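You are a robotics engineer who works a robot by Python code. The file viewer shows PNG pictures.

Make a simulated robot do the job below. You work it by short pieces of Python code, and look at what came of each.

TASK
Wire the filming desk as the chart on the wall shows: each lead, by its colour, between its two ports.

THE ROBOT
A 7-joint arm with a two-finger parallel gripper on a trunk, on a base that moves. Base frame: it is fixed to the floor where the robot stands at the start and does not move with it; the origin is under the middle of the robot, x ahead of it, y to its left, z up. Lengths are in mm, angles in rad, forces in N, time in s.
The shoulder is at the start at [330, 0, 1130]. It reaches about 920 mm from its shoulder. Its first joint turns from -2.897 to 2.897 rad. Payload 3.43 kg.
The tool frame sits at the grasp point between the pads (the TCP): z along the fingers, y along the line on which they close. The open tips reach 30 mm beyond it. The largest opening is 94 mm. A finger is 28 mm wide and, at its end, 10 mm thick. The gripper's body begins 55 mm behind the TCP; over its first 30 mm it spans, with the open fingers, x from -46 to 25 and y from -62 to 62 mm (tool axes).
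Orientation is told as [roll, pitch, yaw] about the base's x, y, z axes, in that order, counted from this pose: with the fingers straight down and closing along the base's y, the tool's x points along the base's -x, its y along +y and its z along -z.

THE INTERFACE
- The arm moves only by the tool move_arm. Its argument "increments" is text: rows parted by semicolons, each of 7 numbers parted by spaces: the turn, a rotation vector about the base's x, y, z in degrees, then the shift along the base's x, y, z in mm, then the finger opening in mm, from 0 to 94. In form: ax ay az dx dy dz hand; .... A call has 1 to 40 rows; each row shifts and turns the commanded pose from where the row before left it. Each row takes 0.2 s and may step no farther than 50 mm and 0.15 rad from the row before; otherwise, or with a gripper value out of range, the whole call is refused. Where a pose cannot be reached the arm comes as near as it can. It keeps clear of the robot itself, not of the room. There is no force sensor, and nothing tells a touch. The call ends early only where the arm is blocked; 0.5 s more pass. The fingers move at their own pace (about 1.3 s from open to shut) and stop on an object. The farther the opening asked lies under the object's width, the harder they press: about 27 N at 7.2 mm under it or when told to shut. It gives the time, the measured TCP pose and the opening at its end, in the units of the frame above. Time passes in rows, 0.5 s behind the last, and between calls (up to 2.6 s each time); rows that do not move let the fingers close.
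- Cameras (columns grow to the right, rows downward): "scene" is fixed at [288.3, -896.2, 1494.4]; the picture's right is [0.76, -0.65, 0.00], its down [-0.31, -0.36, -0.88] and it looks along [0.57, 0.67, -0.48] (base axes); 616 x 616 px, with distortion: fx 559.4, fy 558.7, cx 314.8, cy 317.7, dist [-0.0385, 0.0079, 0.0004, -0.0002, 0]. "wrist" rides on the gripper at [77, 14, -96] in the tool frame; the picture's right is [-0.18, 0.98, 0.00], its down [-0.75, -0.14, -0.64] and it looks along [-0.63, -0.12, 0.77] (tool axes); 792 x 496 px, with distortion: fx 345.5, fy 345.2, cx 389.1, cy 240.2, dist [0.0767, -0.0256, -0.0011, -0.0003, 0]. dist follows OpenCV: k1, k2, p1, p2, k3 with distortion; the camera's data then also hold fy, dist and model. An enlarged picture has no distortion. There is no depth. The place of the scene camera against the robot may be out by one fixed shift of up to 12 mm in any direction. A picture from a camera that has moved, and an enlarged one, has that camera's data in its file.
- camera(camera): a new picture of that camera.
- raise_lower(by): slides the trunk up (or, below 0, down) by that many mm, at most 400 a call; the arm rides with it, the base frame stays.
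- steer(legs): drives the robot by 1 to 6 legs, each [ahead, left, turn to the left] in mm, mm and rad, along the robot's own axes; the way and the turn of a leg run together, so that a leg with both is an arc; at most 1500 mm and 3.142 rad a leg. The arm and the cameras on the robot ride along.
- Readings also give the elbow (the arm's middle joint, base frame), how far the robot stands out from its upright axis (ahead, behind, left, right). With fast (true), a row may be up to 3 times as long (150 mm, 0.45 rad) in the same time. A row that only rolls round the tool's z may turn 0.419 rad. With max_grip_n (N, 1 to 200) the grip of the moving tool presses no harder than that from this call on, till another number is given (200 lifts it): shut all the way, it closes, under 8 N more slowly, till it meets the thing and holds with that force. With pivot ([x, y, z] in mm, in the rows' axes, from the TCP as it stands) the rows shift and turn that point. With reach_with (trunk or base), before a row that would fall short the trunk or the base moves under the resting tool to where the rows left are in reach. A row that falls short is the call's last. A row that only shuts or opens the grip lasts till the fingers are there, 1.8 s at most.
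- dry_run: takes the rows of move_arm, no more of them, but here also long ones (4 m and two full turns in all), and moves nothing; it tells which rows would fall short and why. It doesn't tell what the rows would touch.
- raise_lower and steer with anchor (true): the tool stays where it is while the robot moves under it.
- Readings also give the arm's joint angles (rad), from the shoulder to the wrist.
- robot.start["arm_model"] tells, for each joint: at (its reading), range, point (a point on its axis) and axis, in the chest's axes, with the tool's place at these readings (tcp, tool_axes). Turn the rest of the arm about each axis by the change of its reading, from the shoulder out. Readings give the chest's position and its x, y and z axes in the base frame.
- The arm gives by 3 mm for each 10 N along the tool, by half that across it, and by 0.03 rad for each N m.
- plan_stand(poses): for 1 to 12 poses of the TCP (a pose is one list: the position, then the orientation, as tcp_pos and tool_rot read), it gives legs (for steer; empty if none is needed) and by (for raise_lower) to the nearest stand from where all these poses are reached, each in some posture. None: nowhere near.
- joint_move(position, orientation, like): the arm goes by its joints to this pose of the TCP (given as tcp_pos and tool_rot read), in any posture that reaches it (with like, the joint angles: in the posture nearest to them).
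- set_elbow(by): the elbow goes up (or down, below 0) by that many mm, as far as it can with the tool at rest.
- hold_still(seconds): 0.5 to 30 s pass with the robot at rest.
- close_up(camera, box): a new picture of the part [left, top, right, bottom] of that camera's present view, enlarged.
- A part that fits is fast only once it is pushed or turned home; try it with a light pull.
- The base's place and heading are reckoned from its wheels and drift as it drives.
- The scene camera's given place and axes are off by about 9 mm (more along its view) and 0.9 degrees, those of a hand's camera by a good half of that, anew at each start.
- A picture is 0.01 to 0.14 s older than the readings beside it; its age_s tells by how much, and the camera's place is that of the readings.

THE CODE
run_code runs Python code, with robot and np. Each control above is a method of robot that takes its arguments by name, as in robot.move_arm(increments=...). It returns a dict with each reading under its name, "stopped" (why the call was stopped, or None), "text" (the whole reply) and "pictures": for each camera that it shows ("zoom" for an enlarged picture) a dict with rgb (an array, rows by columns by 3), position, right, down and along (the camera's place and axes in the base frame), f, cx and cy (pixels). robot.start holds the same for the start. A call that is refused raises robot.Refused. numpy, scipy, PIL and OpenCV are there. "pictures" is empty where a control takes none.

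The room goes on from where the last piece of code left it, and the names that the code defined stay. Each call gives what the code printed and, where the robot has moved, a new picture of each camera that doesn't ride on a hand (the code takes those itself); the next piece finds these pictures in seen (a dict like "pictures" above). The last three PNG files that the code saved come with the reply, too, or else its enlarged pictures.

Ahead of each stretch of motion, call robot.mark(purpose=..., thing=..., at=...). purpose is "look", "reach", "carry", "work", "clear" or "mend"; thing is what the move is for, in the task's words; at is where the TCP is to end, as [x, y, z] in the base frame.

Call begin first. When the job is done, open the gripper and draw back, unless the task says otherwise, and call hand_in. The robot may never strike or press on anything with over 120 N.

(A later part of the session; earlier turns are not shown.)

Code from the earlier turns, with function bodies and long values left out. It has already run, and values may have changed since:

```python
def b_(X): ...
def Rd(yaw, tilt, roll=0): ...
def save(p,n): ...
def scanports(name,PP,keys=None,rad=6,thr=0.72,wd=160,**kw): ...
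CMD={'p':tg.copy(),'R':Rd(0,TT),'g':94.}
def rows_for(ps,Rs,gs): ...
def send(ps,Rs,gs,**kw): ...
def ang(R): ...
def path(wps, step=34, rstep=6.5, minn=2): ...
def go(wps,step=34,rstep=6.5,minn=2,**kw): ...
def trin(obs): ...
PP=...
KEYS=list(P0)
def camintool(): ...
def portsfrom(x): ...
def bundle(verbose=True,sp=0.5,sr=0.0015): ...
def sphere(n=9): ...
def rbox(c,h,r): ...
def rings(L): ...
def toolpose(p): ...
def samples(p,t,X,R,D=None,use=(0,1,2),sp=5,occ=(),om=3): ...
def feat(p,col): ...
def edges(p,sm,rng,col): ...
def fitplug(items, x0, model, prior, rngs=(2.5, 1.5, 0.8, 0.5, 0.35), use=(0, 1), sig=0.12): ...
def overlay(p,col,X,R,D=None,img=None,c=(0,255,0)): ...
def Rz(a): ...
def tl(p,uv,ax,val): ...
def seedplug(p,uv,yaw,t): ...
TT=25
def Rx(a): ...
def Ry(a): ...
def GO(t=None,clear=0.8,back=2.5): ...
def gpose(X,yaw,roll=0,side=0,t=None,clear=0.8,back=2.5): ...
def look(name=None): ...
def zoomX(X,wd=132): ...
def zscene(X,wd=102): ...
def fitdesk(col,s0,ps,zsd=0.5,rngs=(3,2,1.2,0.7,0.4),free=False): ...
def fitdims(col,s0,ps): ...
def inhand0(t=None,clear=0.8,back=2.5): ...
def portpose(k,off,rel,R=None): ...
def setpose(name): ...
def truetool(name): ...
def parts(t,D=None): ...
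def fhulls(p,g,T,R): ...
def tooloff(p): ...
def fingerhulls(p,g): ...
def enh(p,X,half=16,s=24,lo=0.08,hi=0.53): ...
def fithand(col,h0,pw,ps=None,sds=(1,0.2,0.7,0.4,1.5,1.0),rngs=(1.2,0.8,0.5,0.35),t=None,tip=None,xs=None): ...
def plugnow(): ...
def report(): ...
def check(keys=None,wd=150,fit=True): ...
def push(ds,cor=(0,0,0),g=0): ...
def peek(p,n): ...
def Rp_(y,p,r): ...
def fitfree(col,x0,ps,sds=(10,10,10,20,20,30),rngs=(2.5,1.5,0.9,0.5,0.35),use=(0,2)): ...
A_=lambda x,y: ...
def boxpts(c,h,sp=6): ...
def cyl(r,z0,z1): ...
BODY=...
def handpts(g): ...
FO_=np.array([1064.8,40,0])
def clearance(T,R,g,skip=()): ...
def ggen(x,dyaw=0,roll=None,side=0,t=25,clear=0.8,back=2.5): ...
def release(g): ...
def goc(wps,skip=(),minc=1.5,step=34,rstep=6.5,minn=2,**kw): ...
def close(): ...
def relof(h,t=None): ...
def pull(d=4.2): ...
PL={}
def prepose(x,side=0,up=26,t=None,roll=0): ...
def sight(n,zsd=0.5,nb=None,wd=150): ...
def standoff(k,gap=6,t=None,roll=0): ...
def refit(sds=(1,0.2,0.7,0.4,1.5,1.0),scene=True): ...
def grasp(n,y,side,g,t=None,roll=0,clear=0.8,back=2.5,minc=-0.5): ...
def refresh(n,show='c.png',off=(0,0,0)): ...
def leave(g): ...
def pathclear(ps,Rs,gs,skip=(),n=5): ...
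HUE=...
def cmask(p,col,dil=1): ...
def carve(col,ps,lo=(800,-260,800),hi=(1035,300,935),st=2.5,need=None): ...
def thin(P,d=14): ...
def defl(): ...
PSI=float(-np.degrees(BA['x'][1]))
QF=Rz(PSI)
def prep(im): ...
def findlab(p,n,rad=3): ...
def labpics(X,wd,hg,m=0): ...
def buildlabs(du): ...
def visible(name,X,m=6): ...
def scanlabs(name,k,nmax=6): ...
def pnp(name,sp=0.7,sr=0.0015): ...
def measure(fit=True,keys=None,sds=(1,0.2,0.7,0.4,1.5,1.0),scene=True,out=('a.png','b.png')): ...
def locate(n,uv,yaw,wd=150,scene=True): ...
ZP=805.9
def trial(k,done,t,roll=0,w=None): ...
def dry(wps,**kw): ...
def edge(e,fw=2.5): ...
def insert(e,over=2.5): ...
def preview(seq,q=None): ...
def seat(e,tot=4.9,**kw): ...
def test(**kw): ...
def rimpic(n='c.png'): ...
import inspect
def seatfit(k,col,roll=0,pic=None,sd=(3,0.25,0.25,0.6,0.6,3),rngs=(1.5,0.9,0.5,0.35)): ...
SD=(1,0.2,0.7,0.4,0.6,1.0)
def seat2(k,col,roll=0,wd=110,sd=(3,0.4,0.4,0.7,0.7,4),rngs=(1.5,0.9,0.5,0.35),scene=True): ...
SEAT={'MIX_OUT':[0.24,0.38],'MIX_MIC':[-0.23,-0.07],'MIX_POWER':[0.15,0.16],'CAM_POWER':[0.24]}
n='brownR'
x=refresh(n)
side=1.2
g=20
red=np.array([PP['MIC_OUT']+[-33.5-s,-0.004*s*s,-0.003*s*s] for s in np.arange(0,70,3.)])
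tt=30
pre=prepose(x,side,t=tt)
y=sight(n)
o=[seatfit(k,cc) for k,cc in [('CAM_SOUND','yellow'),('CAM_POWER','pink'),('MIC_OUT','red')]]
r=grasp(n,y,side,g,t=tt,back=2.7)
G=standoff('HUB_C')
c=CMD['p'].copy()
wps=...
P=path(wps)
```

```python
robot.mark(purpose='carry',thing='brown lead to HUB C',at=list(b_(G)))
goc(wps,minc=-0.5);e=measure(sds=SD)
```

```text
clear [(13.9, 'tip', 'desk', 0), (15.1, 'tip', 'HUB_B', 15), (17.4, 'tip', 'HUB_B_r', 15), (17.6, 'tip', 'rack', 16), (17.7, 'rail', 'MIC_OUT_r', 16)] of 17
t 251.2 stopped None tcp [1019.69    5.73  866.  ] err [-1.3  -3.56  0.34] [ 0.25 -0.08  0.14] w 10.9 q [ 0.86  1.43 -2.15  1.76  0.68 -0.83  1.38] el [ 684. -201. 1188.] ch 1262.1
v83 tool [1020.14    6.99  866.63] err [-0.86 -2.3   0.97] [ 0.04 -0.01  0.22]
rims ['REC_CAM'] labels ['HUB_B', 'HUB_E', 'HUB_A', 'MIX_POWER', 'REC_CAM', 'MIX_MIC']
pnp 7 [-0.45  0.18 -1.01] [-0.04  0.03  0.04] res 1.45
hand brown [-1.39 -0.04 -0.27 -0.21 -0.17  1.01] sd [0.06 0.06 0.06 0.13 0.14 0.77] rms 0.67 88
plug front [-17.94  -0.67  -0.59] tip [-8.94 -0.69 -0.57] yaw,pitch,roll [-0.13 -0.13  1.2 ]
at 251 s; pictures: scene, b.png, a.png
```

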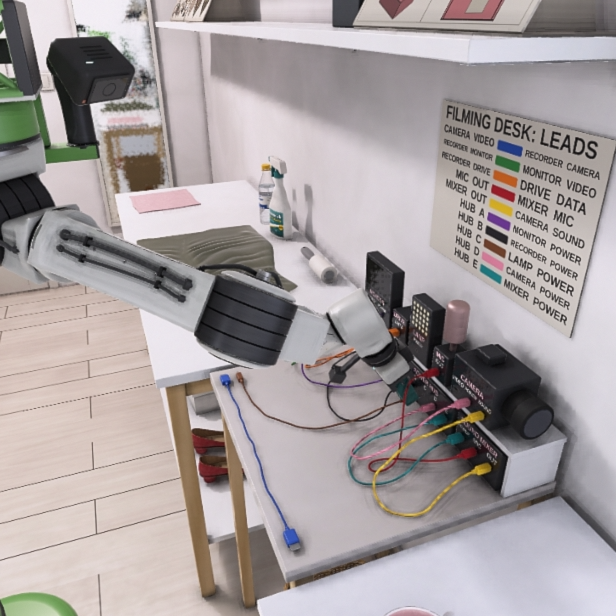

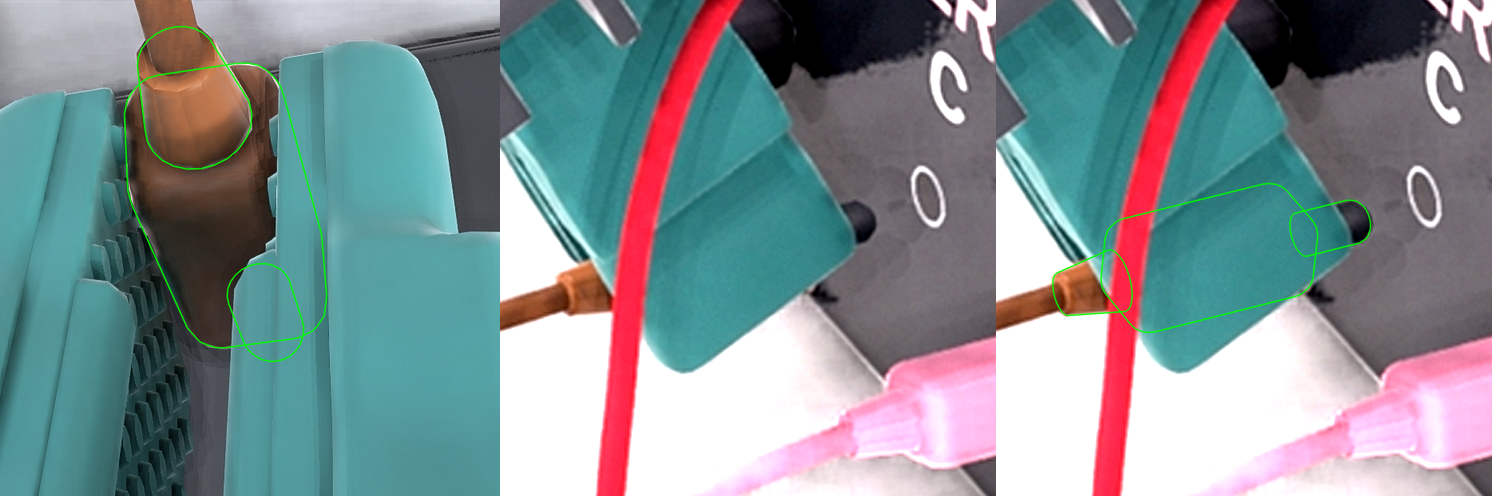

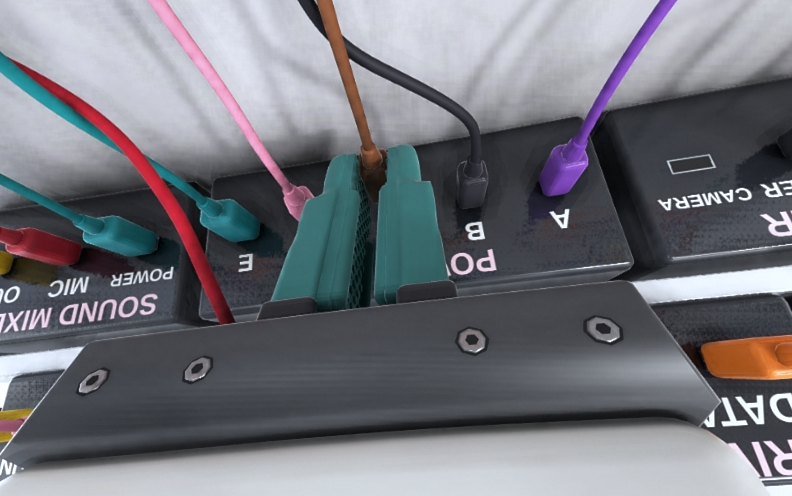

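```python
e=seat(e,tot=5.6,sds=SD)
```

```text
t 253.1 stopped None tcp [1039.15    7.38  865.3 ] err [-4.04 -2.78 -0.93] [0.24 0.49 0.08] w 10.9 q [ 0.82  1.43 -2.14  1.69  0.74 -0.81  1.33] el [ 698. -188. 1191.] ch 1262.1
v84 tool [1038.45    7.4   866.45] err [-4.74 -2.76  0.22] [ 0.01 -0.39  0.31]
rims ['REC_CAM'] labels ['HUB_B', 'HUB_E', 'HUB_A', 'MIX_POWER']
pnp 5 [-0.34  0.65 -0.11] [-0.04  0.01  0.01] res 0.93
hand brown [-1.6   0.02 -0.09 -0.14 -0.34  0.79] sd [0.07 0.09 0.11 0.2  0.22 0.73] rms 0.53 87
plug front [0.12 0.07 0.2 ] tip [9.12 0.05 0.19] yaw,pitch,roll [-0.12  0.06  1.05]
deflection 5.1 with standoff grip [0.33 0.   0.01]
t 253.8 stopped None tcp [1038.83    7.38  864.9 ] err [ 1.94 -2.73 -1.33] [ 0.05 -0.37  0.14] w 10.9 q [ 0.83  1.42 -2.14  1.7   0.72 -0.81  1.34] el [ 697. -191. 1186.] ch 1261.9
v85 tool [1037.8     8.35  865.82] err [ 0.91 -1.76 -0.42] [0.11 0.22 0.16]
rims ['REC_CAM'] labels ['HUB_B', 'HUB_E', 'HUB_A', 'MIX_POWER']
pnp 5 [-0.03 -0.25  0.15] [-0.06 -0.01  0.01] res 0.73
hand brown [-1.66  0.02 -0.09 -0.15 -0.31  1.08] sd [0.07 0.1  0.11 0.21 0.22 0.75] rms 0.53 86
plug front [0.04 0.04 0.17] tip [9.04 0.04 0.25] yaw,pitch,roll [-0.04 -0.54  1.18]
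deflection -0.9
HELD HUB_C
at 254 s; pictures: scene, a.png, b.png, c.png
```

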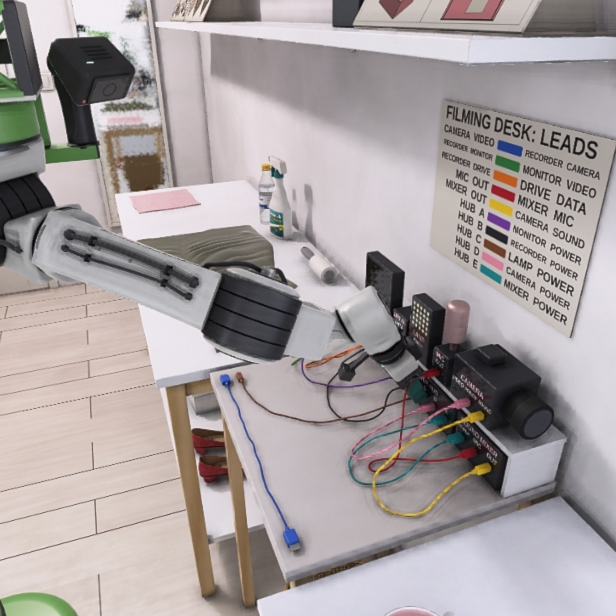

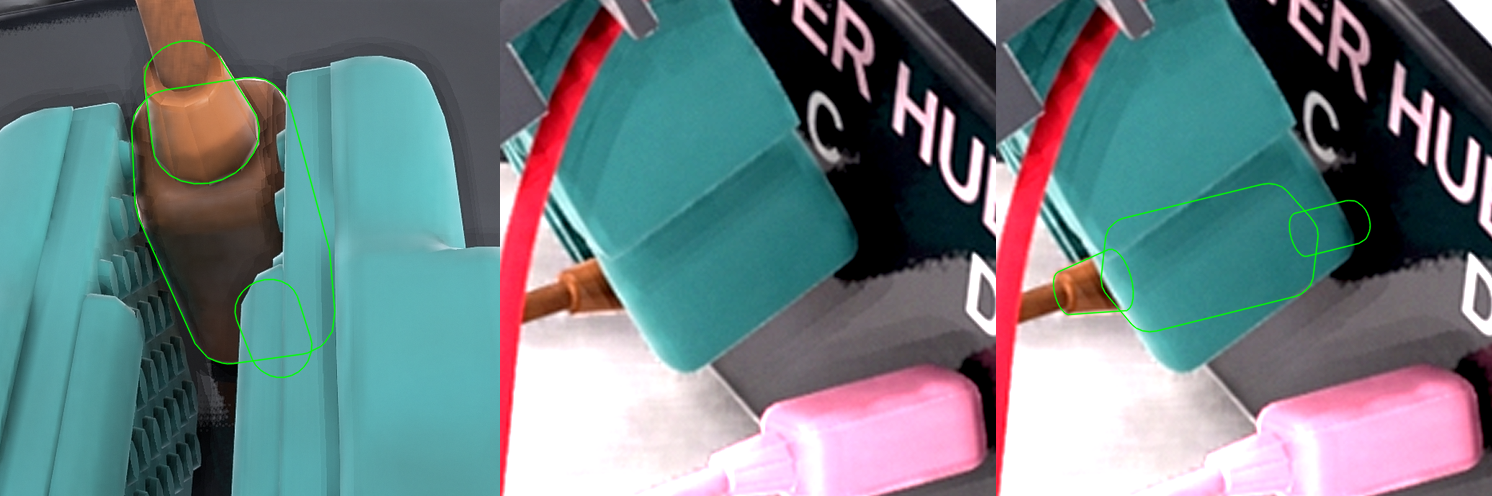

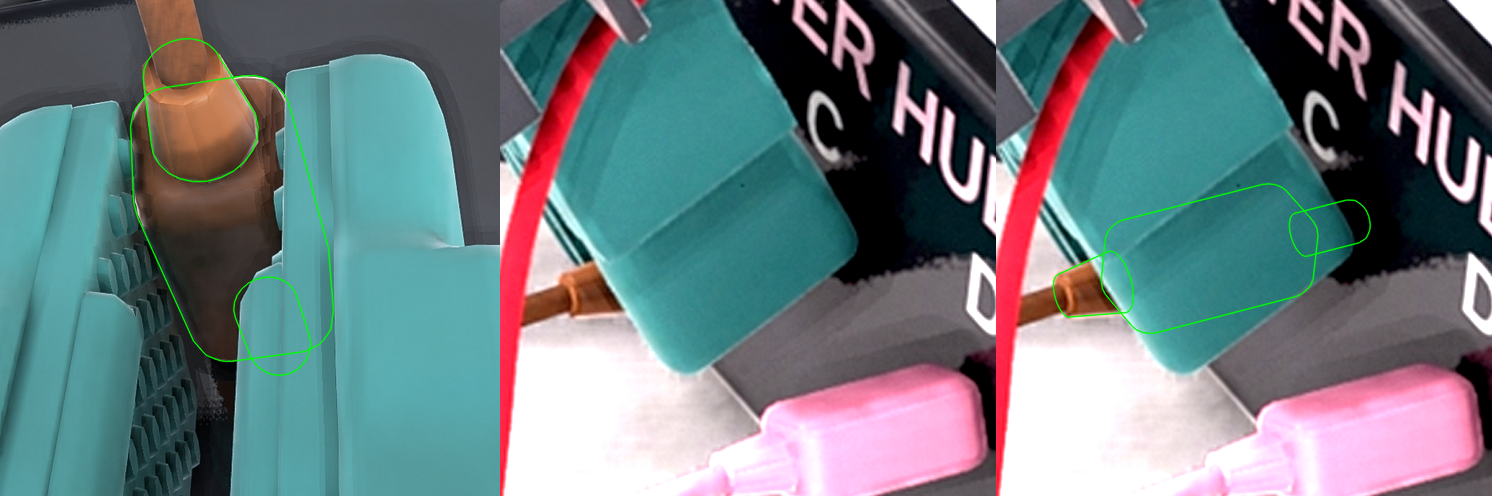

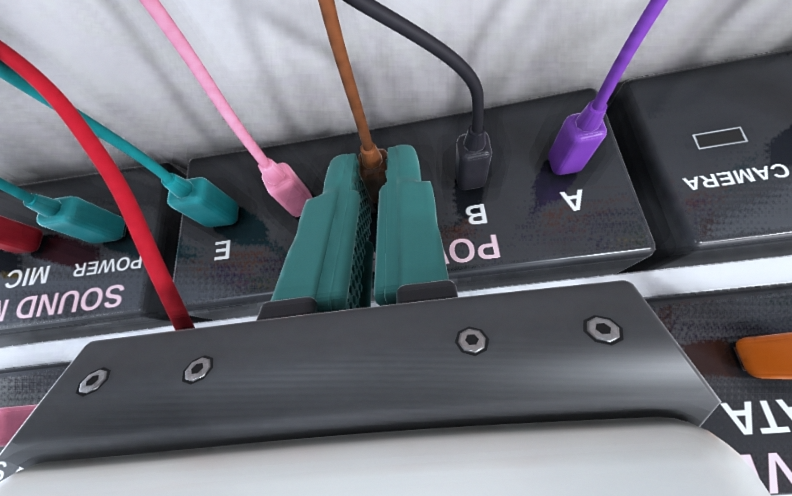

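```python
o=[seat2(k,cc,roll=ro,scene=s) for k,cc,s,ro in [('HUB_E','teal',True,0),('HUB_D','pink',True,-24),('HUB_B','black',False,0),('HUB_A','purple',False,0)]]
save(np.hstack([i[1] for i in o]),'b.png')
n='brownL';x=refresh(n);print(x)
```

```text
HUB_E teal offset [0.26 0.23 0.05] ang [ 0.13 -0.42 -0.21] sd [0.03 0.03 0.03] rms 0.69 219
HUB_D pink offset [ 0.2  -0.    0.01] ang [  0.27  -0.22 -23.6 ] sd [0.04 0.03 0.03] rms 0.48 193
HUB_B black offset [ 0.23 -0.02  0.13] ang [ 0.02 -0.44  0.29] sd [0.35 0.06 0.15] rms 0.25 95
HUB_A purple offset [ 0.13 -0.14  0.11] ang [ 0.    0.03 -1.58] sd [0.26 0.1  0.12] rms 0.44 102
fit brown [754.92 251.64  89.88 805.9    0.11  -0.3 ] sd [0.05 0.15 0.18 0.05 0.25 0.28] rms 0.87 69
[754.92 251.64  89.88]
at 254 s; pictures: b.png, c.png
```

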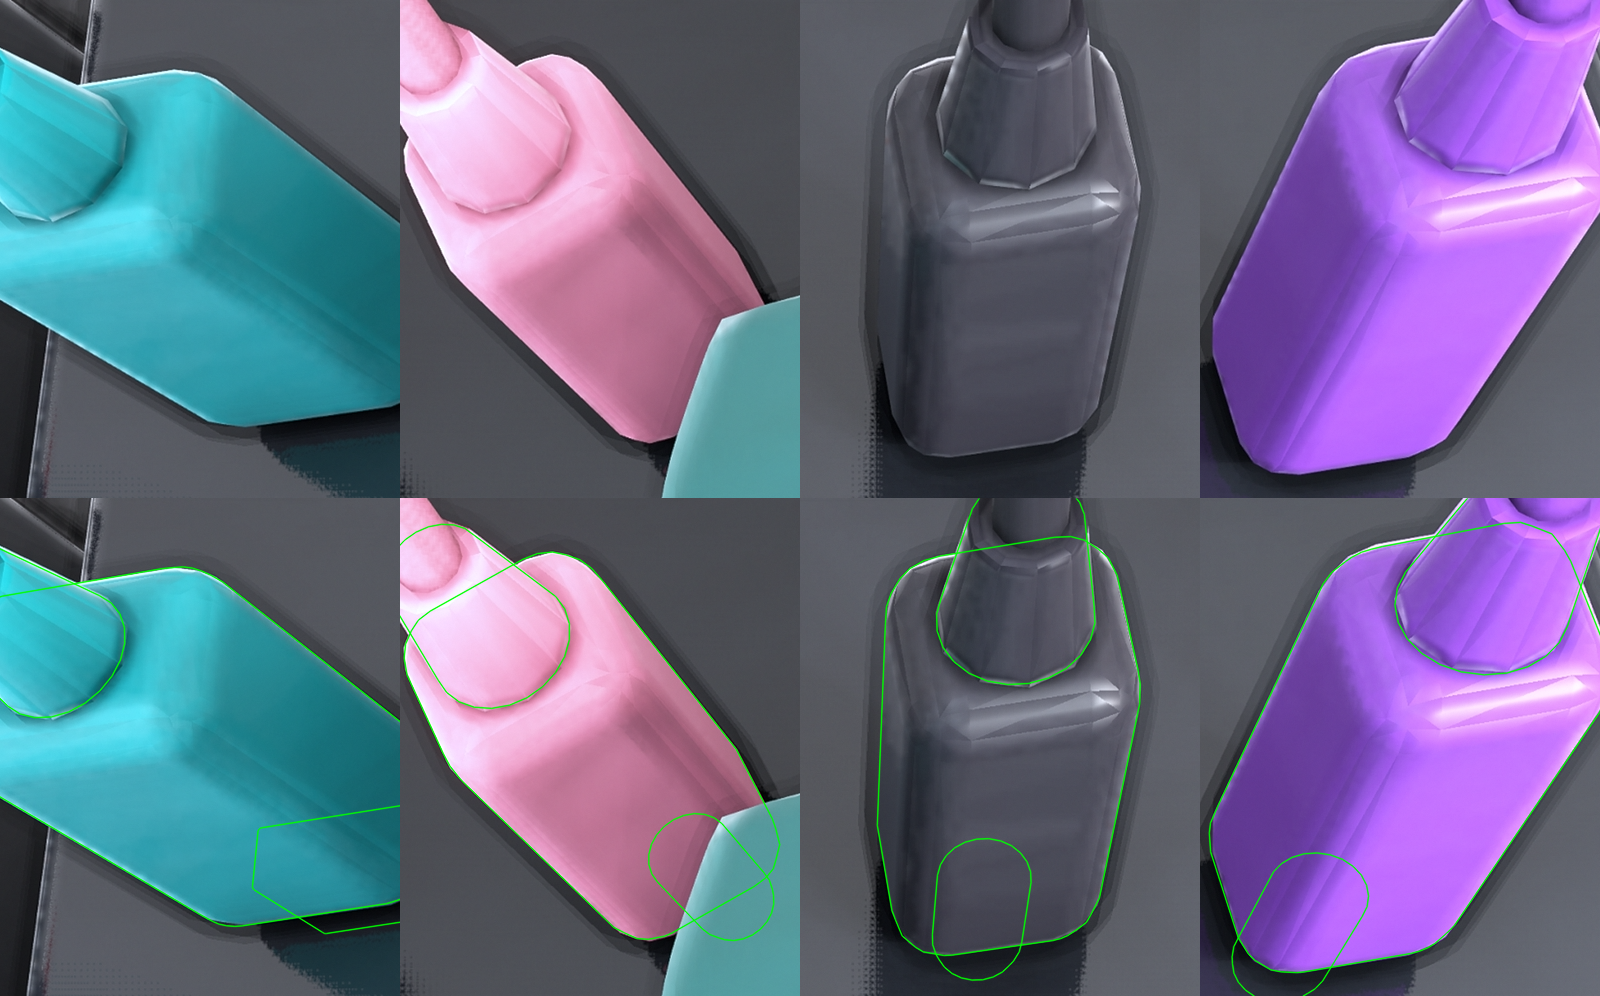

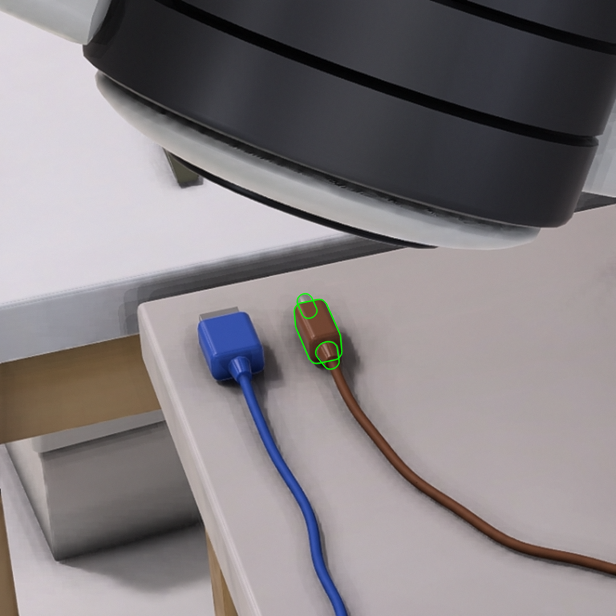

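```python
SEAT.update(HUB_E=[0.26],HUB_D=[0.2],HUB_B=[0.23],HUB_A=[0.13])
for k in KEYS: print(k,(QF.T@(PP[k]-FO_)).round(2),end='; ')
print()
c=CMD['p'].copy();side=-1.2;g=20;x=PL[n]
pre=prepose(x,side);print(pre)
wps=[(c+[-16,3,20],(PSI,tt),g),(np.array([985,22,925.]),(4,29),g),(np.array([900,85,958.]),(35,27),g),(np.array([790,180,920.]),(78,TT),g),(pre,(x[2],TT),g)]
P=path(wps,step=38);print(preview(list(zip(P[0],P[1])))[[0,4,8,12,-1]]);pathclear(*P,skip=('HUB_C',))
dry(wps+[(gpose((x[0],x[1],ZP),x[2],0,side),(x[2],TT),g)],step=38)
```

```text
MON_VIDEO [ -0.   210.56 916.99]; MON_POWER [ -0.   160.48 917.02]; DRIVE_DATA [ -0.07  83.39 917.06]; LAMP_POWER [ -0.     7.4  917.09]; MIC_OUT [ -0.13 -69.57 917.12]; CAM_VIDEO [  -0.03 -128.59  917.09]; CAM_POWER [  -0.03 -166.58  917.12]; CAM_SOUND [  -0.03 -204.65  917.08]; REC_MON [  0.08 214.46 838.03]; REC_DRIVE [  0.08 176.46 838.02]; REC_POWER [  0.08 138.38 838.05]; REC_CAM [  0.08 100.41 838.02]; HUB_A [  0.1   44.41 838.  ]; HUB_B [  0.1    6.39 838.07]; HUB_C [  0.1  -31.63 838.08]; HUB_D [  0.1  -69.61 838.09]; HUB_E [   0.1  -107.63  838.11]; MIX_POWER [   0.05 -162.59  838.16]; MIX_MIC [   0.05 -202.59  838.13]; MIX_OUT [   0.05 -242.62  838.13]; 
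[756.04 213.77 859.81]
[[ 0.84  1.44 -2.13  1.74  0.72 -0.84  1.36]
 [ 0.96  1.62 -2.12  2.12  0.77 -0.86  1.27]
 [ 0.95  1.73 -2.18  2.28  0.83 -0.68  0.96]
 [ 0.83  1.78 -2.29  2.36  0.83 -0.55  0.68]
 [ 0.64  1.61 -2.44  2.29  0.7  -0.52  0.46]]
clear [(9.5, 'tip', 'rack', 0), (12.4, 'tip', 'HUB_B', 0), (14.6, 'tip', 'HUB_B_r', 0), (16.9, 'fing', 'MIC_OUT_r', 0), (17.3, 'fing', 'MIC_OUT', 0)] of 18
every row is in reach
at 254 s; pictures: scene
```

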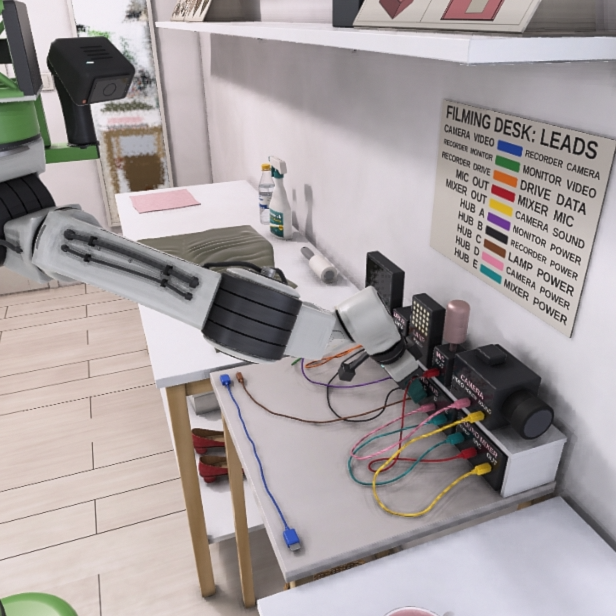

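```python
leave(g)
robot.mark(purpose='reach',thing='free plug of the brown lead',at=list(b_(pre)))
goc(wps,skip=('HUB_C',),step=38);y=sight(n)
```

```text
t 254.9 stopped None tcp [1037.55    6.5   866.3 ] err [-0.34 -3.61  0.07] [ 0.05 -0.19  0.14] w 19.9 q [ 0.83  1.42 -2.14  1.7   0.72 -0.81  1.34] el [ 694. -195. 1186.] ch 1262.0
clear [(8.8, 'tip', 'rack', 0), (9.0, 'tip', 'HUB_B', 0), (11.2, 'tip', 'HUB_B_r', 0), (13.5, 'fing', 'MIC_OUT_r', 0), (14.5, 'fing', 'MIC_OUT', 0)] of 18
t 258.8 stopped None tcp [754.8  211.52 860.2 ] err [-1.25 -2.24  0.39] [-0.08 -0.05  0.08] w 19.9 q [ 0.67  1.6  -2.42  2.3   0.73 -0.54  0.42] el [ 733. -155. 1244.] ch 1259.3
v86 tool [754.52 211.33 860.01] err [-1.52 -2.44  0.2 ] [ 0.   -0.07 -0.15]
fit brown [754.75 252.31  90.97 805.89  -0.2   -0.04] sd [0.04 0.26 0.11 0.19 0.25 0.25] rms 0.40 110
tool-relative; was [754.92 251.64  89.88]
at 259 s; pictures: scene, a.png, b.png
```

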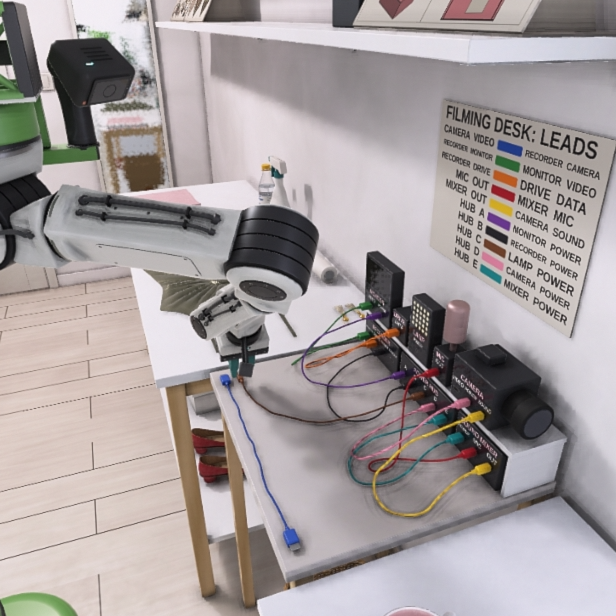

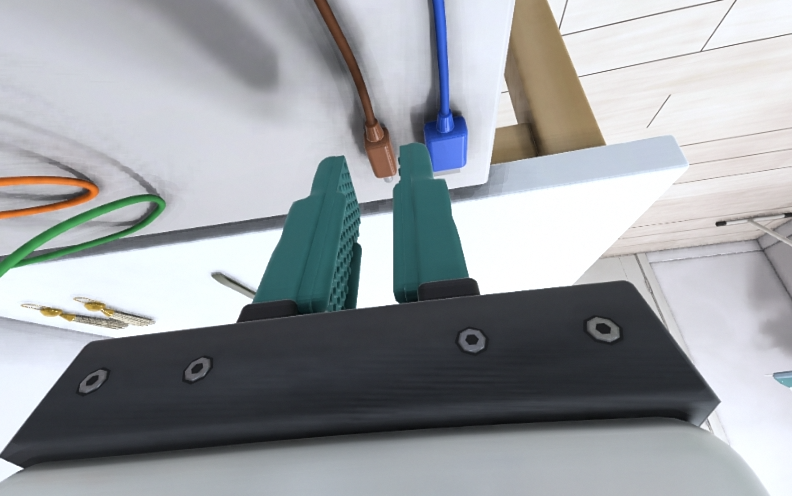

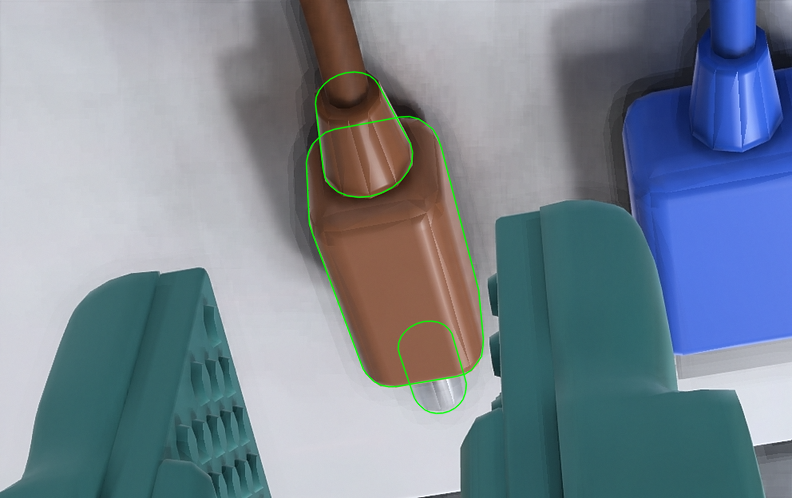

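```python
y[3]-=0.1;r=grasp(n,y,side,g,back=3.2)
assert 10<r['gripper_width']<12
G=standoff('LAMP_POWER');c=CMD['p'].copy();print(G)
wps=[(c+[6,-3,28],(y[2]-3,TT),0),(np.array([838,160,942.]),(62,TT),0),(np.array([925,80,968.]),(24,TT),0),(np.array([980,52,956.]),(4,TT),0),(G+[-10,2,2],(PSI,TT),0),(G+[0,2,0],(PSI,TT),0)]
P=path(wps);pathclear(*P);dry(wps);print(preview(list(zip(P[0],P[1])))[[0,5,10,-1]])
```

```text
clear [(0.8, 'tip', 'desk', 3), (24.6, 'fing', 'desk', 3), (37.6, 'tip', 'tableL', 3), (54.4, 'fing', 'tableL', 3), (70.5, 'cam', 'desk', 3)] of 4
t 260.0 stopped None tcp [756.61 223.83 832.2 ] err [-1.35 -2.39 -1.29] [-0.08 -0.   -0.13] w 19.9 q [ 0.65  1.5  -2.41  2.24  0.74 -0.58  0.36] el [ 731. -146. 1209.] ch 1260.0
t 260.8 stopped None tcp [757.06 223.77 832.1 ] err [-0.9  -2.44 -1.39] [-0.08 -0.   -0.13] w 11.0 q [ 0.65  1.5  -2.41  2.24  0.74 -0.58  0.36] el [ 731. -146. 1209.] ch 1260.0
[1021.82   46.82  944.79]
clear [(13.1, 'tip', 'desk', 0), (18.2, 'tip', 'lamp', 16), (25.1, 'motor', 'lamp', 16), (28.2, 'fing', 'lamp', 16), (34.7, 'tip', 'rack', 16)] of 17
every row is in reach
[[ 0.65  1.53 -2.39  2.26  0.76 -0.59  0.38]
 [ 0.86  1.7  -2.17  2.33  0.91 -0.68  0.69]
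 [ 0.94  1.67 -2.06  2.23  0.92 -0.87  1.06]
 [ 0.79  1.57 -2.01  1.86  0.97 -0.99  1.31]]
at 261 s; pictures: scene
```

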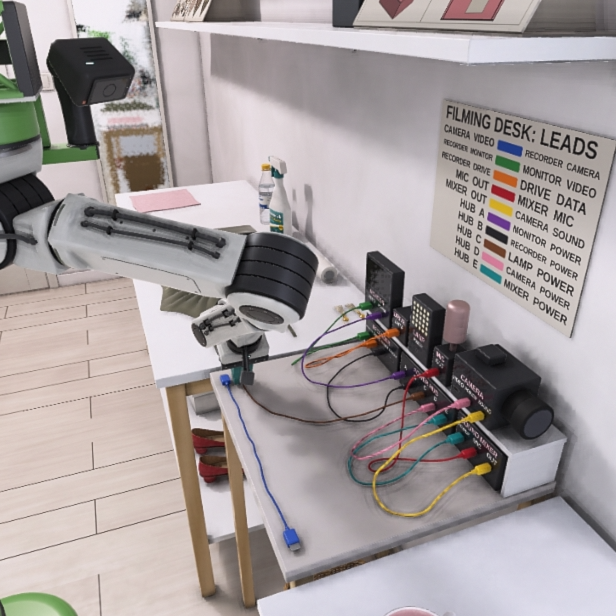

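```python
robot.mark(purpose='carry',thing='brown lead to LAMP POWER',at=list(b_(G)))
goc(wps,minc=-0.5);e=measure(sds=SD)
```

```text
clear [(13.1, 'tip', 'desk', 0), (18.2, 'tip', 'lamp', 16), (25.1, 'motor', 'lamp', 16), (28.2, 'fing', 'lamp', 16), (34.7, 'tip', 'rack', 16)] of 17
t 264.6 stopped None tcp [1022.84   46.17  942.2 ] err [ 1.02 -2.65 -2.59] [ 0.05 -0.1   0.13] w 11.0 q [ 0.8   1.55 -2.01  1.85  0.96 -0.99  1.3 ] el [ 707. -187. 1235.] ch 1261.5
v87 tool [1021.76   46.62  942.4 ] err [-0.06 -2.2  -2.39] [0.21 0.07 0.15]
rims ['REC_CAM', 'CAM_VIDEO'] labels ['HUB_B', 'HUB_A', 'HUB_C', 'DRIVE_DATA', 'MIC_OUT', 'HUB_D']
pnp 8 [ 0.17 -0.    0.25] [-0.02 -0.05 -0.01] res 1.19
hand brown [ 0.61  0.07  0.77 -0.09  0.17  0.31] sd [0.06 0.05 0.05 0.12 0.12 0.75] rms 0.65 82
plug front [-14.87  -0.21  -1.41] tip [-5.87 -0.2  -1.42] yaw,pitch,roll [0.11 0.05 0.44]
at 265 s; pictures: scene, b.png, a.png
```

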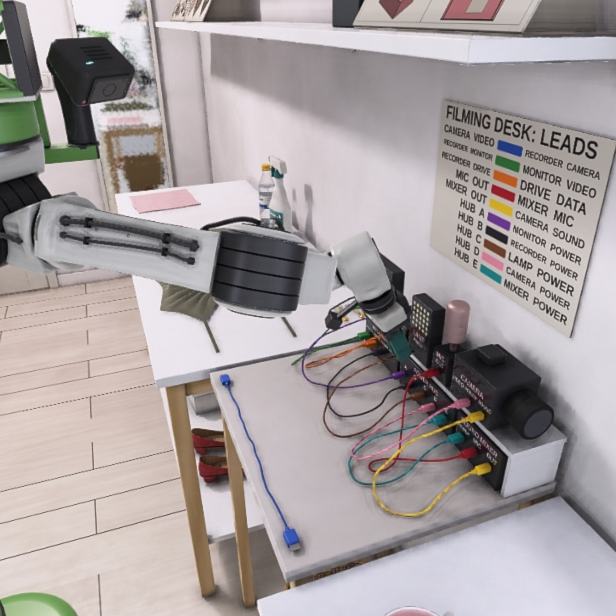

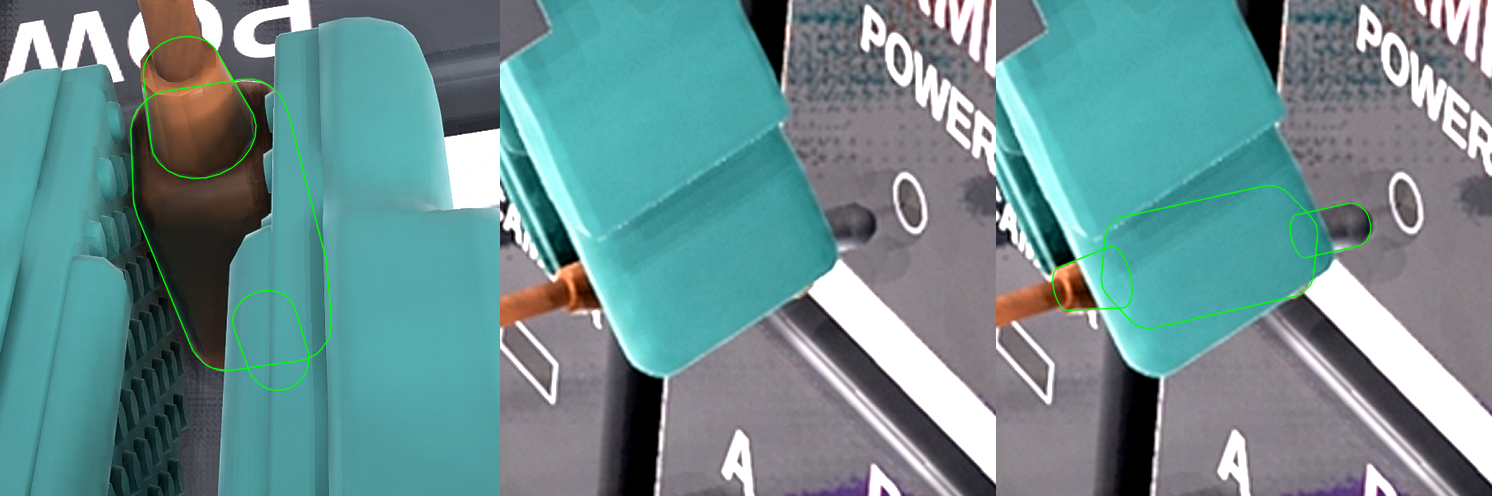

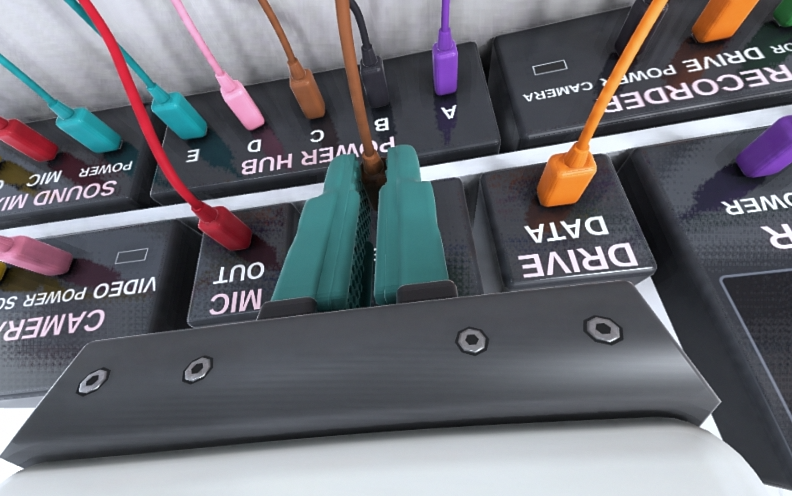

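```python
e=edge(e,3.0)
if np.abs(e[1][1:]).max()<1.2: e=seat(e,tot=5.6,sds=SD)
```

```text
t 265.3 stopped None tcp [1024.85   47.09  944.7 ] err [ 0.03 -1.96 -1.51] [ 0.05 -0.15  0.25] w 11.0 q [ 0.8   1.56 -2.    1.85  0.97 -0.99  1.3 ] el [ 709. -184. 1239.] ch 1261.5
v88 tool [1024.96   46.99  944.89] err [ 0.15 -2.06 -1.32] [0.11 0.11 0.11]
rims ['REC_CAM', 'CAM_VIDEO'] labels ['HUB_B', 'HUB_A', 'HUB_C', 'DRIVE_DATA', 'MIC_OUT', 'HUB_D']
pnp 8 [-0.43 -0.26  0.06] [-0.01 -0.05  0.1 ] res 1.36
hand brown [ 0.65  0.1   0.88 -0.05 -0.12  0.25] sd [0.06 0.04 0.05 0.11 0.13 0.71] rms 0.60 84
plug front [-12.19   0.1    1.02] tip [-3.19  0.13  1.06] yaw,pitch,roll [ 0.16 -0.28  0.35]
t 267.2 stopped None tcp [1037.46   47.4   946.  ] err [-4.91 -1.69  0.84] [0.15 0.65 0.29] w 11.0 q [ 0.77  1.55 -1.99  1.79  1.02 -0.98  1.25] el [ 715. -177. 1238.] ch 1261.6
v89 tool [1037.47   47.47  945.72] err [-4.9  -1.61  0.56] [ 0.22 -0.46  0.05]
rims ['REC_CAM', 'CAM_VIDEO'] labels ['HUB_B', 'HUB_A', 'HUB_C', 'DRIVE_DATA', 'MIC_OUT', 'HUB_D']
pnp 8 [-0.1  -0.78 -1.08] [0.07 0.07 0.03] res 1.54
hand brown [ 0.67  0.05  0.89 -0.25  0.12 -0.25] sd [0.07 0.05 0.07 0.12 0.17 0.7 ] rms 0.51 80
plug front [ 0.21 -0.11  0.13] tip [ 9.21 -0.11  0.03] yaw,pitch,roll [ 0.01  0.64 -0.13]
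deflection 5.1 with standoff grip [ 0.18 -0.06  0.12]
t 267.8 stopped None tcp [1037.15   47.39  945.5 ] err [ 1.06 -1.64  0.34] [ 0.11 -0.15  0.21] w 11.0 q [ 0.78  1.55 -1.99  1.8   0.99 -0.98  1.26] el [ 713. -181. 1238.] ch 1261.3
v90 tool [1036.9    46.98  943.97] err [ 0.81 -2.05 -1.19] [0.23 0.16 0.15]
rims ['REC_CAM', 'CAM_VIDEO'] labels ['HUB_B', 'HUB_A', 'HUB_C', 'DRIVE_DATA', 'MIC_OUT', 'HUB_D']
pnp 8 [ 0.05 -0.26  0.1 ] [ 0.   -0.02  0.03] res 1.19
hand brown [ 0.71  0.06  0.87 -0.16  0.06 -0.03] sd [0.06 0.05 0.07 0.13 0.18 0.7 ] rms 0.52 81
plug front [ 0.25 -0.11  0.06] tip [ 9.25 -0.1   0.07] yaw,pitch,roll [ 0.1  -0.11  0.13]
deflection -0.9
HELD LAMP_POWER
at 268 s; pictures: scene, a.png, b.png, c.png
```

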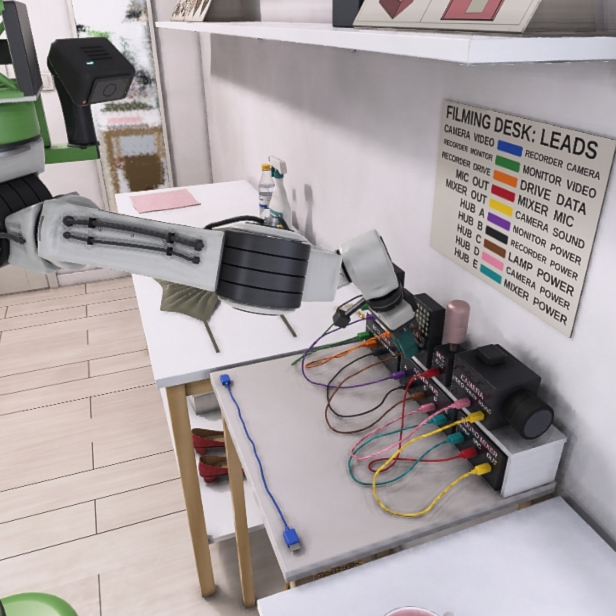

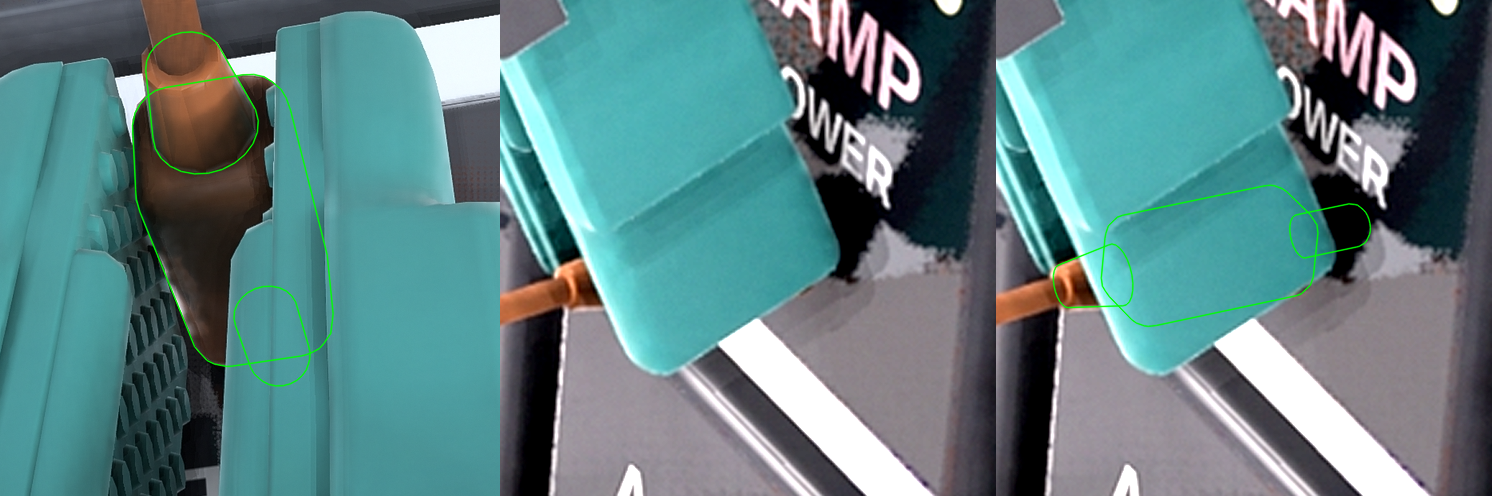

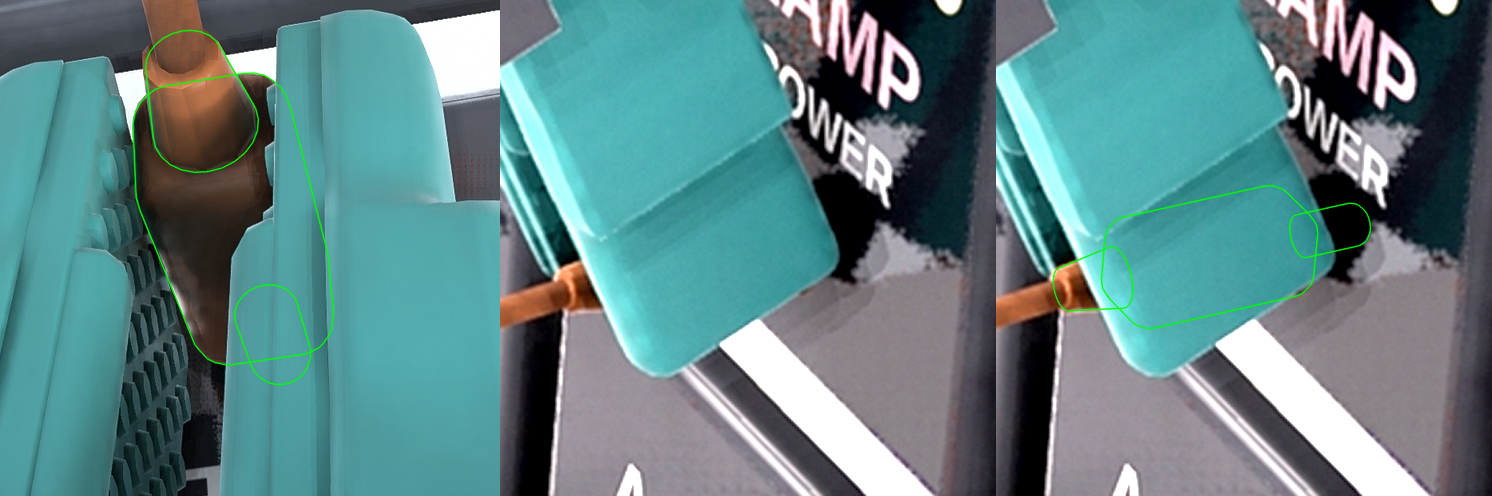

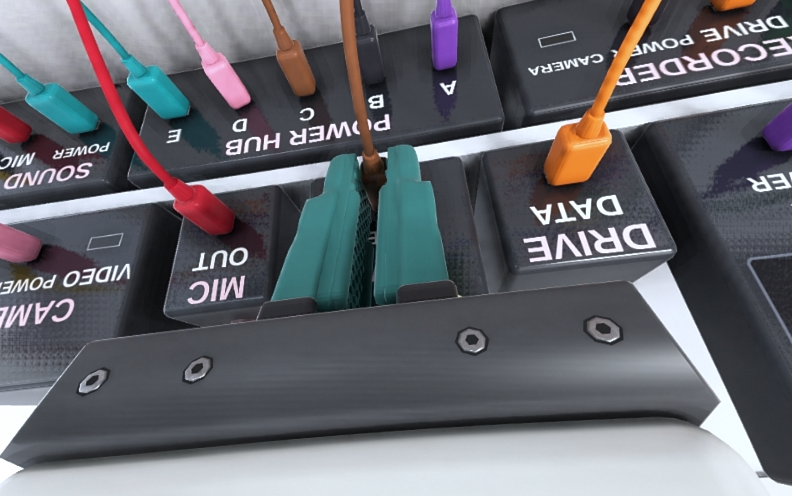

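```python
o=[seat2(k,cc,roll=ro,scene=s) for k,cc,s,ro in [('MIC_OUT','red',True,0),('HUB_C','brown',True,0),('DRIVE_DATA','orange',False,0),('HUB_A','purple',True,0)]]
save(np.hstack([i[1] for i in o]),'b.png')
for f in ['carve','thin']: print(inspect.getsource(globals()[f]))
print(HUE)
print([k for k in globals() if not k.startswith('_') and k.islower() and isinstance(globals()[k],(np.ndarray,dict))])
```

```text
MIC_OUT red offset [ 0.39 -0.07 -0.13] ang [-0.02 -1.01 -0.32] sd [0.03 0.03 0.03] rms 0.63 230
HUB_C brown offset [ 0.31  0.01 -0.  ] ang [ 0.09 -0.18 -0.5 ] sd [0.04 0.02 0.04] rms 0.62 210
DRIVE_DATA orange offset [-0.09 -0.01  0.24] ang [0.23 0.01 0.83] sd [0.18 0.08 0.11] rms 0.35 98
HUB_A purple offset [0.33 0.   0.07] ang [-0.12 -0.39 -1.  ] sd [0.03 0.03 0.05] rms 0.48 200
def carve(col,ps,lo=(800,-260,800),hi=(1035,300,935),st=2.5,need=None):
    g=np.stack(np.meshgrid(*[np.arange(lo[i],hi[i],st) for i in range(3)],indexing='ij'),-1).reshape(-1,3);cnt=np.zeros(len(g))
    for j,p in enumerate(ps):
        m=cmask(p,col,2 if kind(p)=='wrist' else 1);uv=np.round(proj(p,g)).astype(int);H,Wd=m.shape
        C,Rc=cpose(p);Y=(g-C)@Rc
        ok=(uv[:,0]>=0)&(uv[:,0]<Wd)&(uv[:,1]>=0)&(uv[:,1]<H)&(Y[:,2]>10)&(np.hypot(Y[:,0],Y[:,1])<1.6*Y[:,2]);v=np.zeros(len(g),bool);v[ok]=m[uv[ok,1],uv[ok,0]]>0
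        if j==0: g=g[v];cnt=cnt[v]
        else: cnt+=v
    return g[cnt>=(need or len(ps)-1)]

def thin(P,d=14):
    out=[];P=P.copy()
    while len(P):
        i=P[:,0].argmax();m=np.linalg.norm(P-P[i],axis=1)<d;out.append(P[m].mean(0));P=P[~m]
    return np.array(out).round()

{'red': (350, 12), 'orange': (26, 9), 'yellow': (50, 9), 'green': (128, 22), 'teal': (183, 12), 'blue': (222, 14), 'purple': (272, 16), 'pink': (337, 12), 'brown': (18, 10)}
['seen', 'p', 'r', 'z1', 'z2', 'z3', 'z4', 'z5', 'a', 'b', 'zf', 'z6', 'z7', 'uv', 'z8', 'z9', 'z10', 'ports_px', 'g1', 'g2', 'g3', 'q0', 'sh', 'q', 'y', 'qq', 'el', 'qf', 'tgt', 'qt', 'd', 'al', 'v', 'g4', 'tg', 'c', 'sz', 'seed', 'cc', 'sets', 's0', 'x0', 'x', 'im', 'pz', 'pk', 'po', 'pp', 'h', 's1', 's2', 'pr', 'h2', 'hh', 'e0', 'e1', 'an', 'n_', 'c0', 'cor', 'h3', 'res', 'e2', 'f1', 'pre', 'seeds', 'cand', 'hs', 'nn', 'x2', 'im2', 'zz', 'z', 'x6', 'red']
at 268 s; pictures: b.png
```

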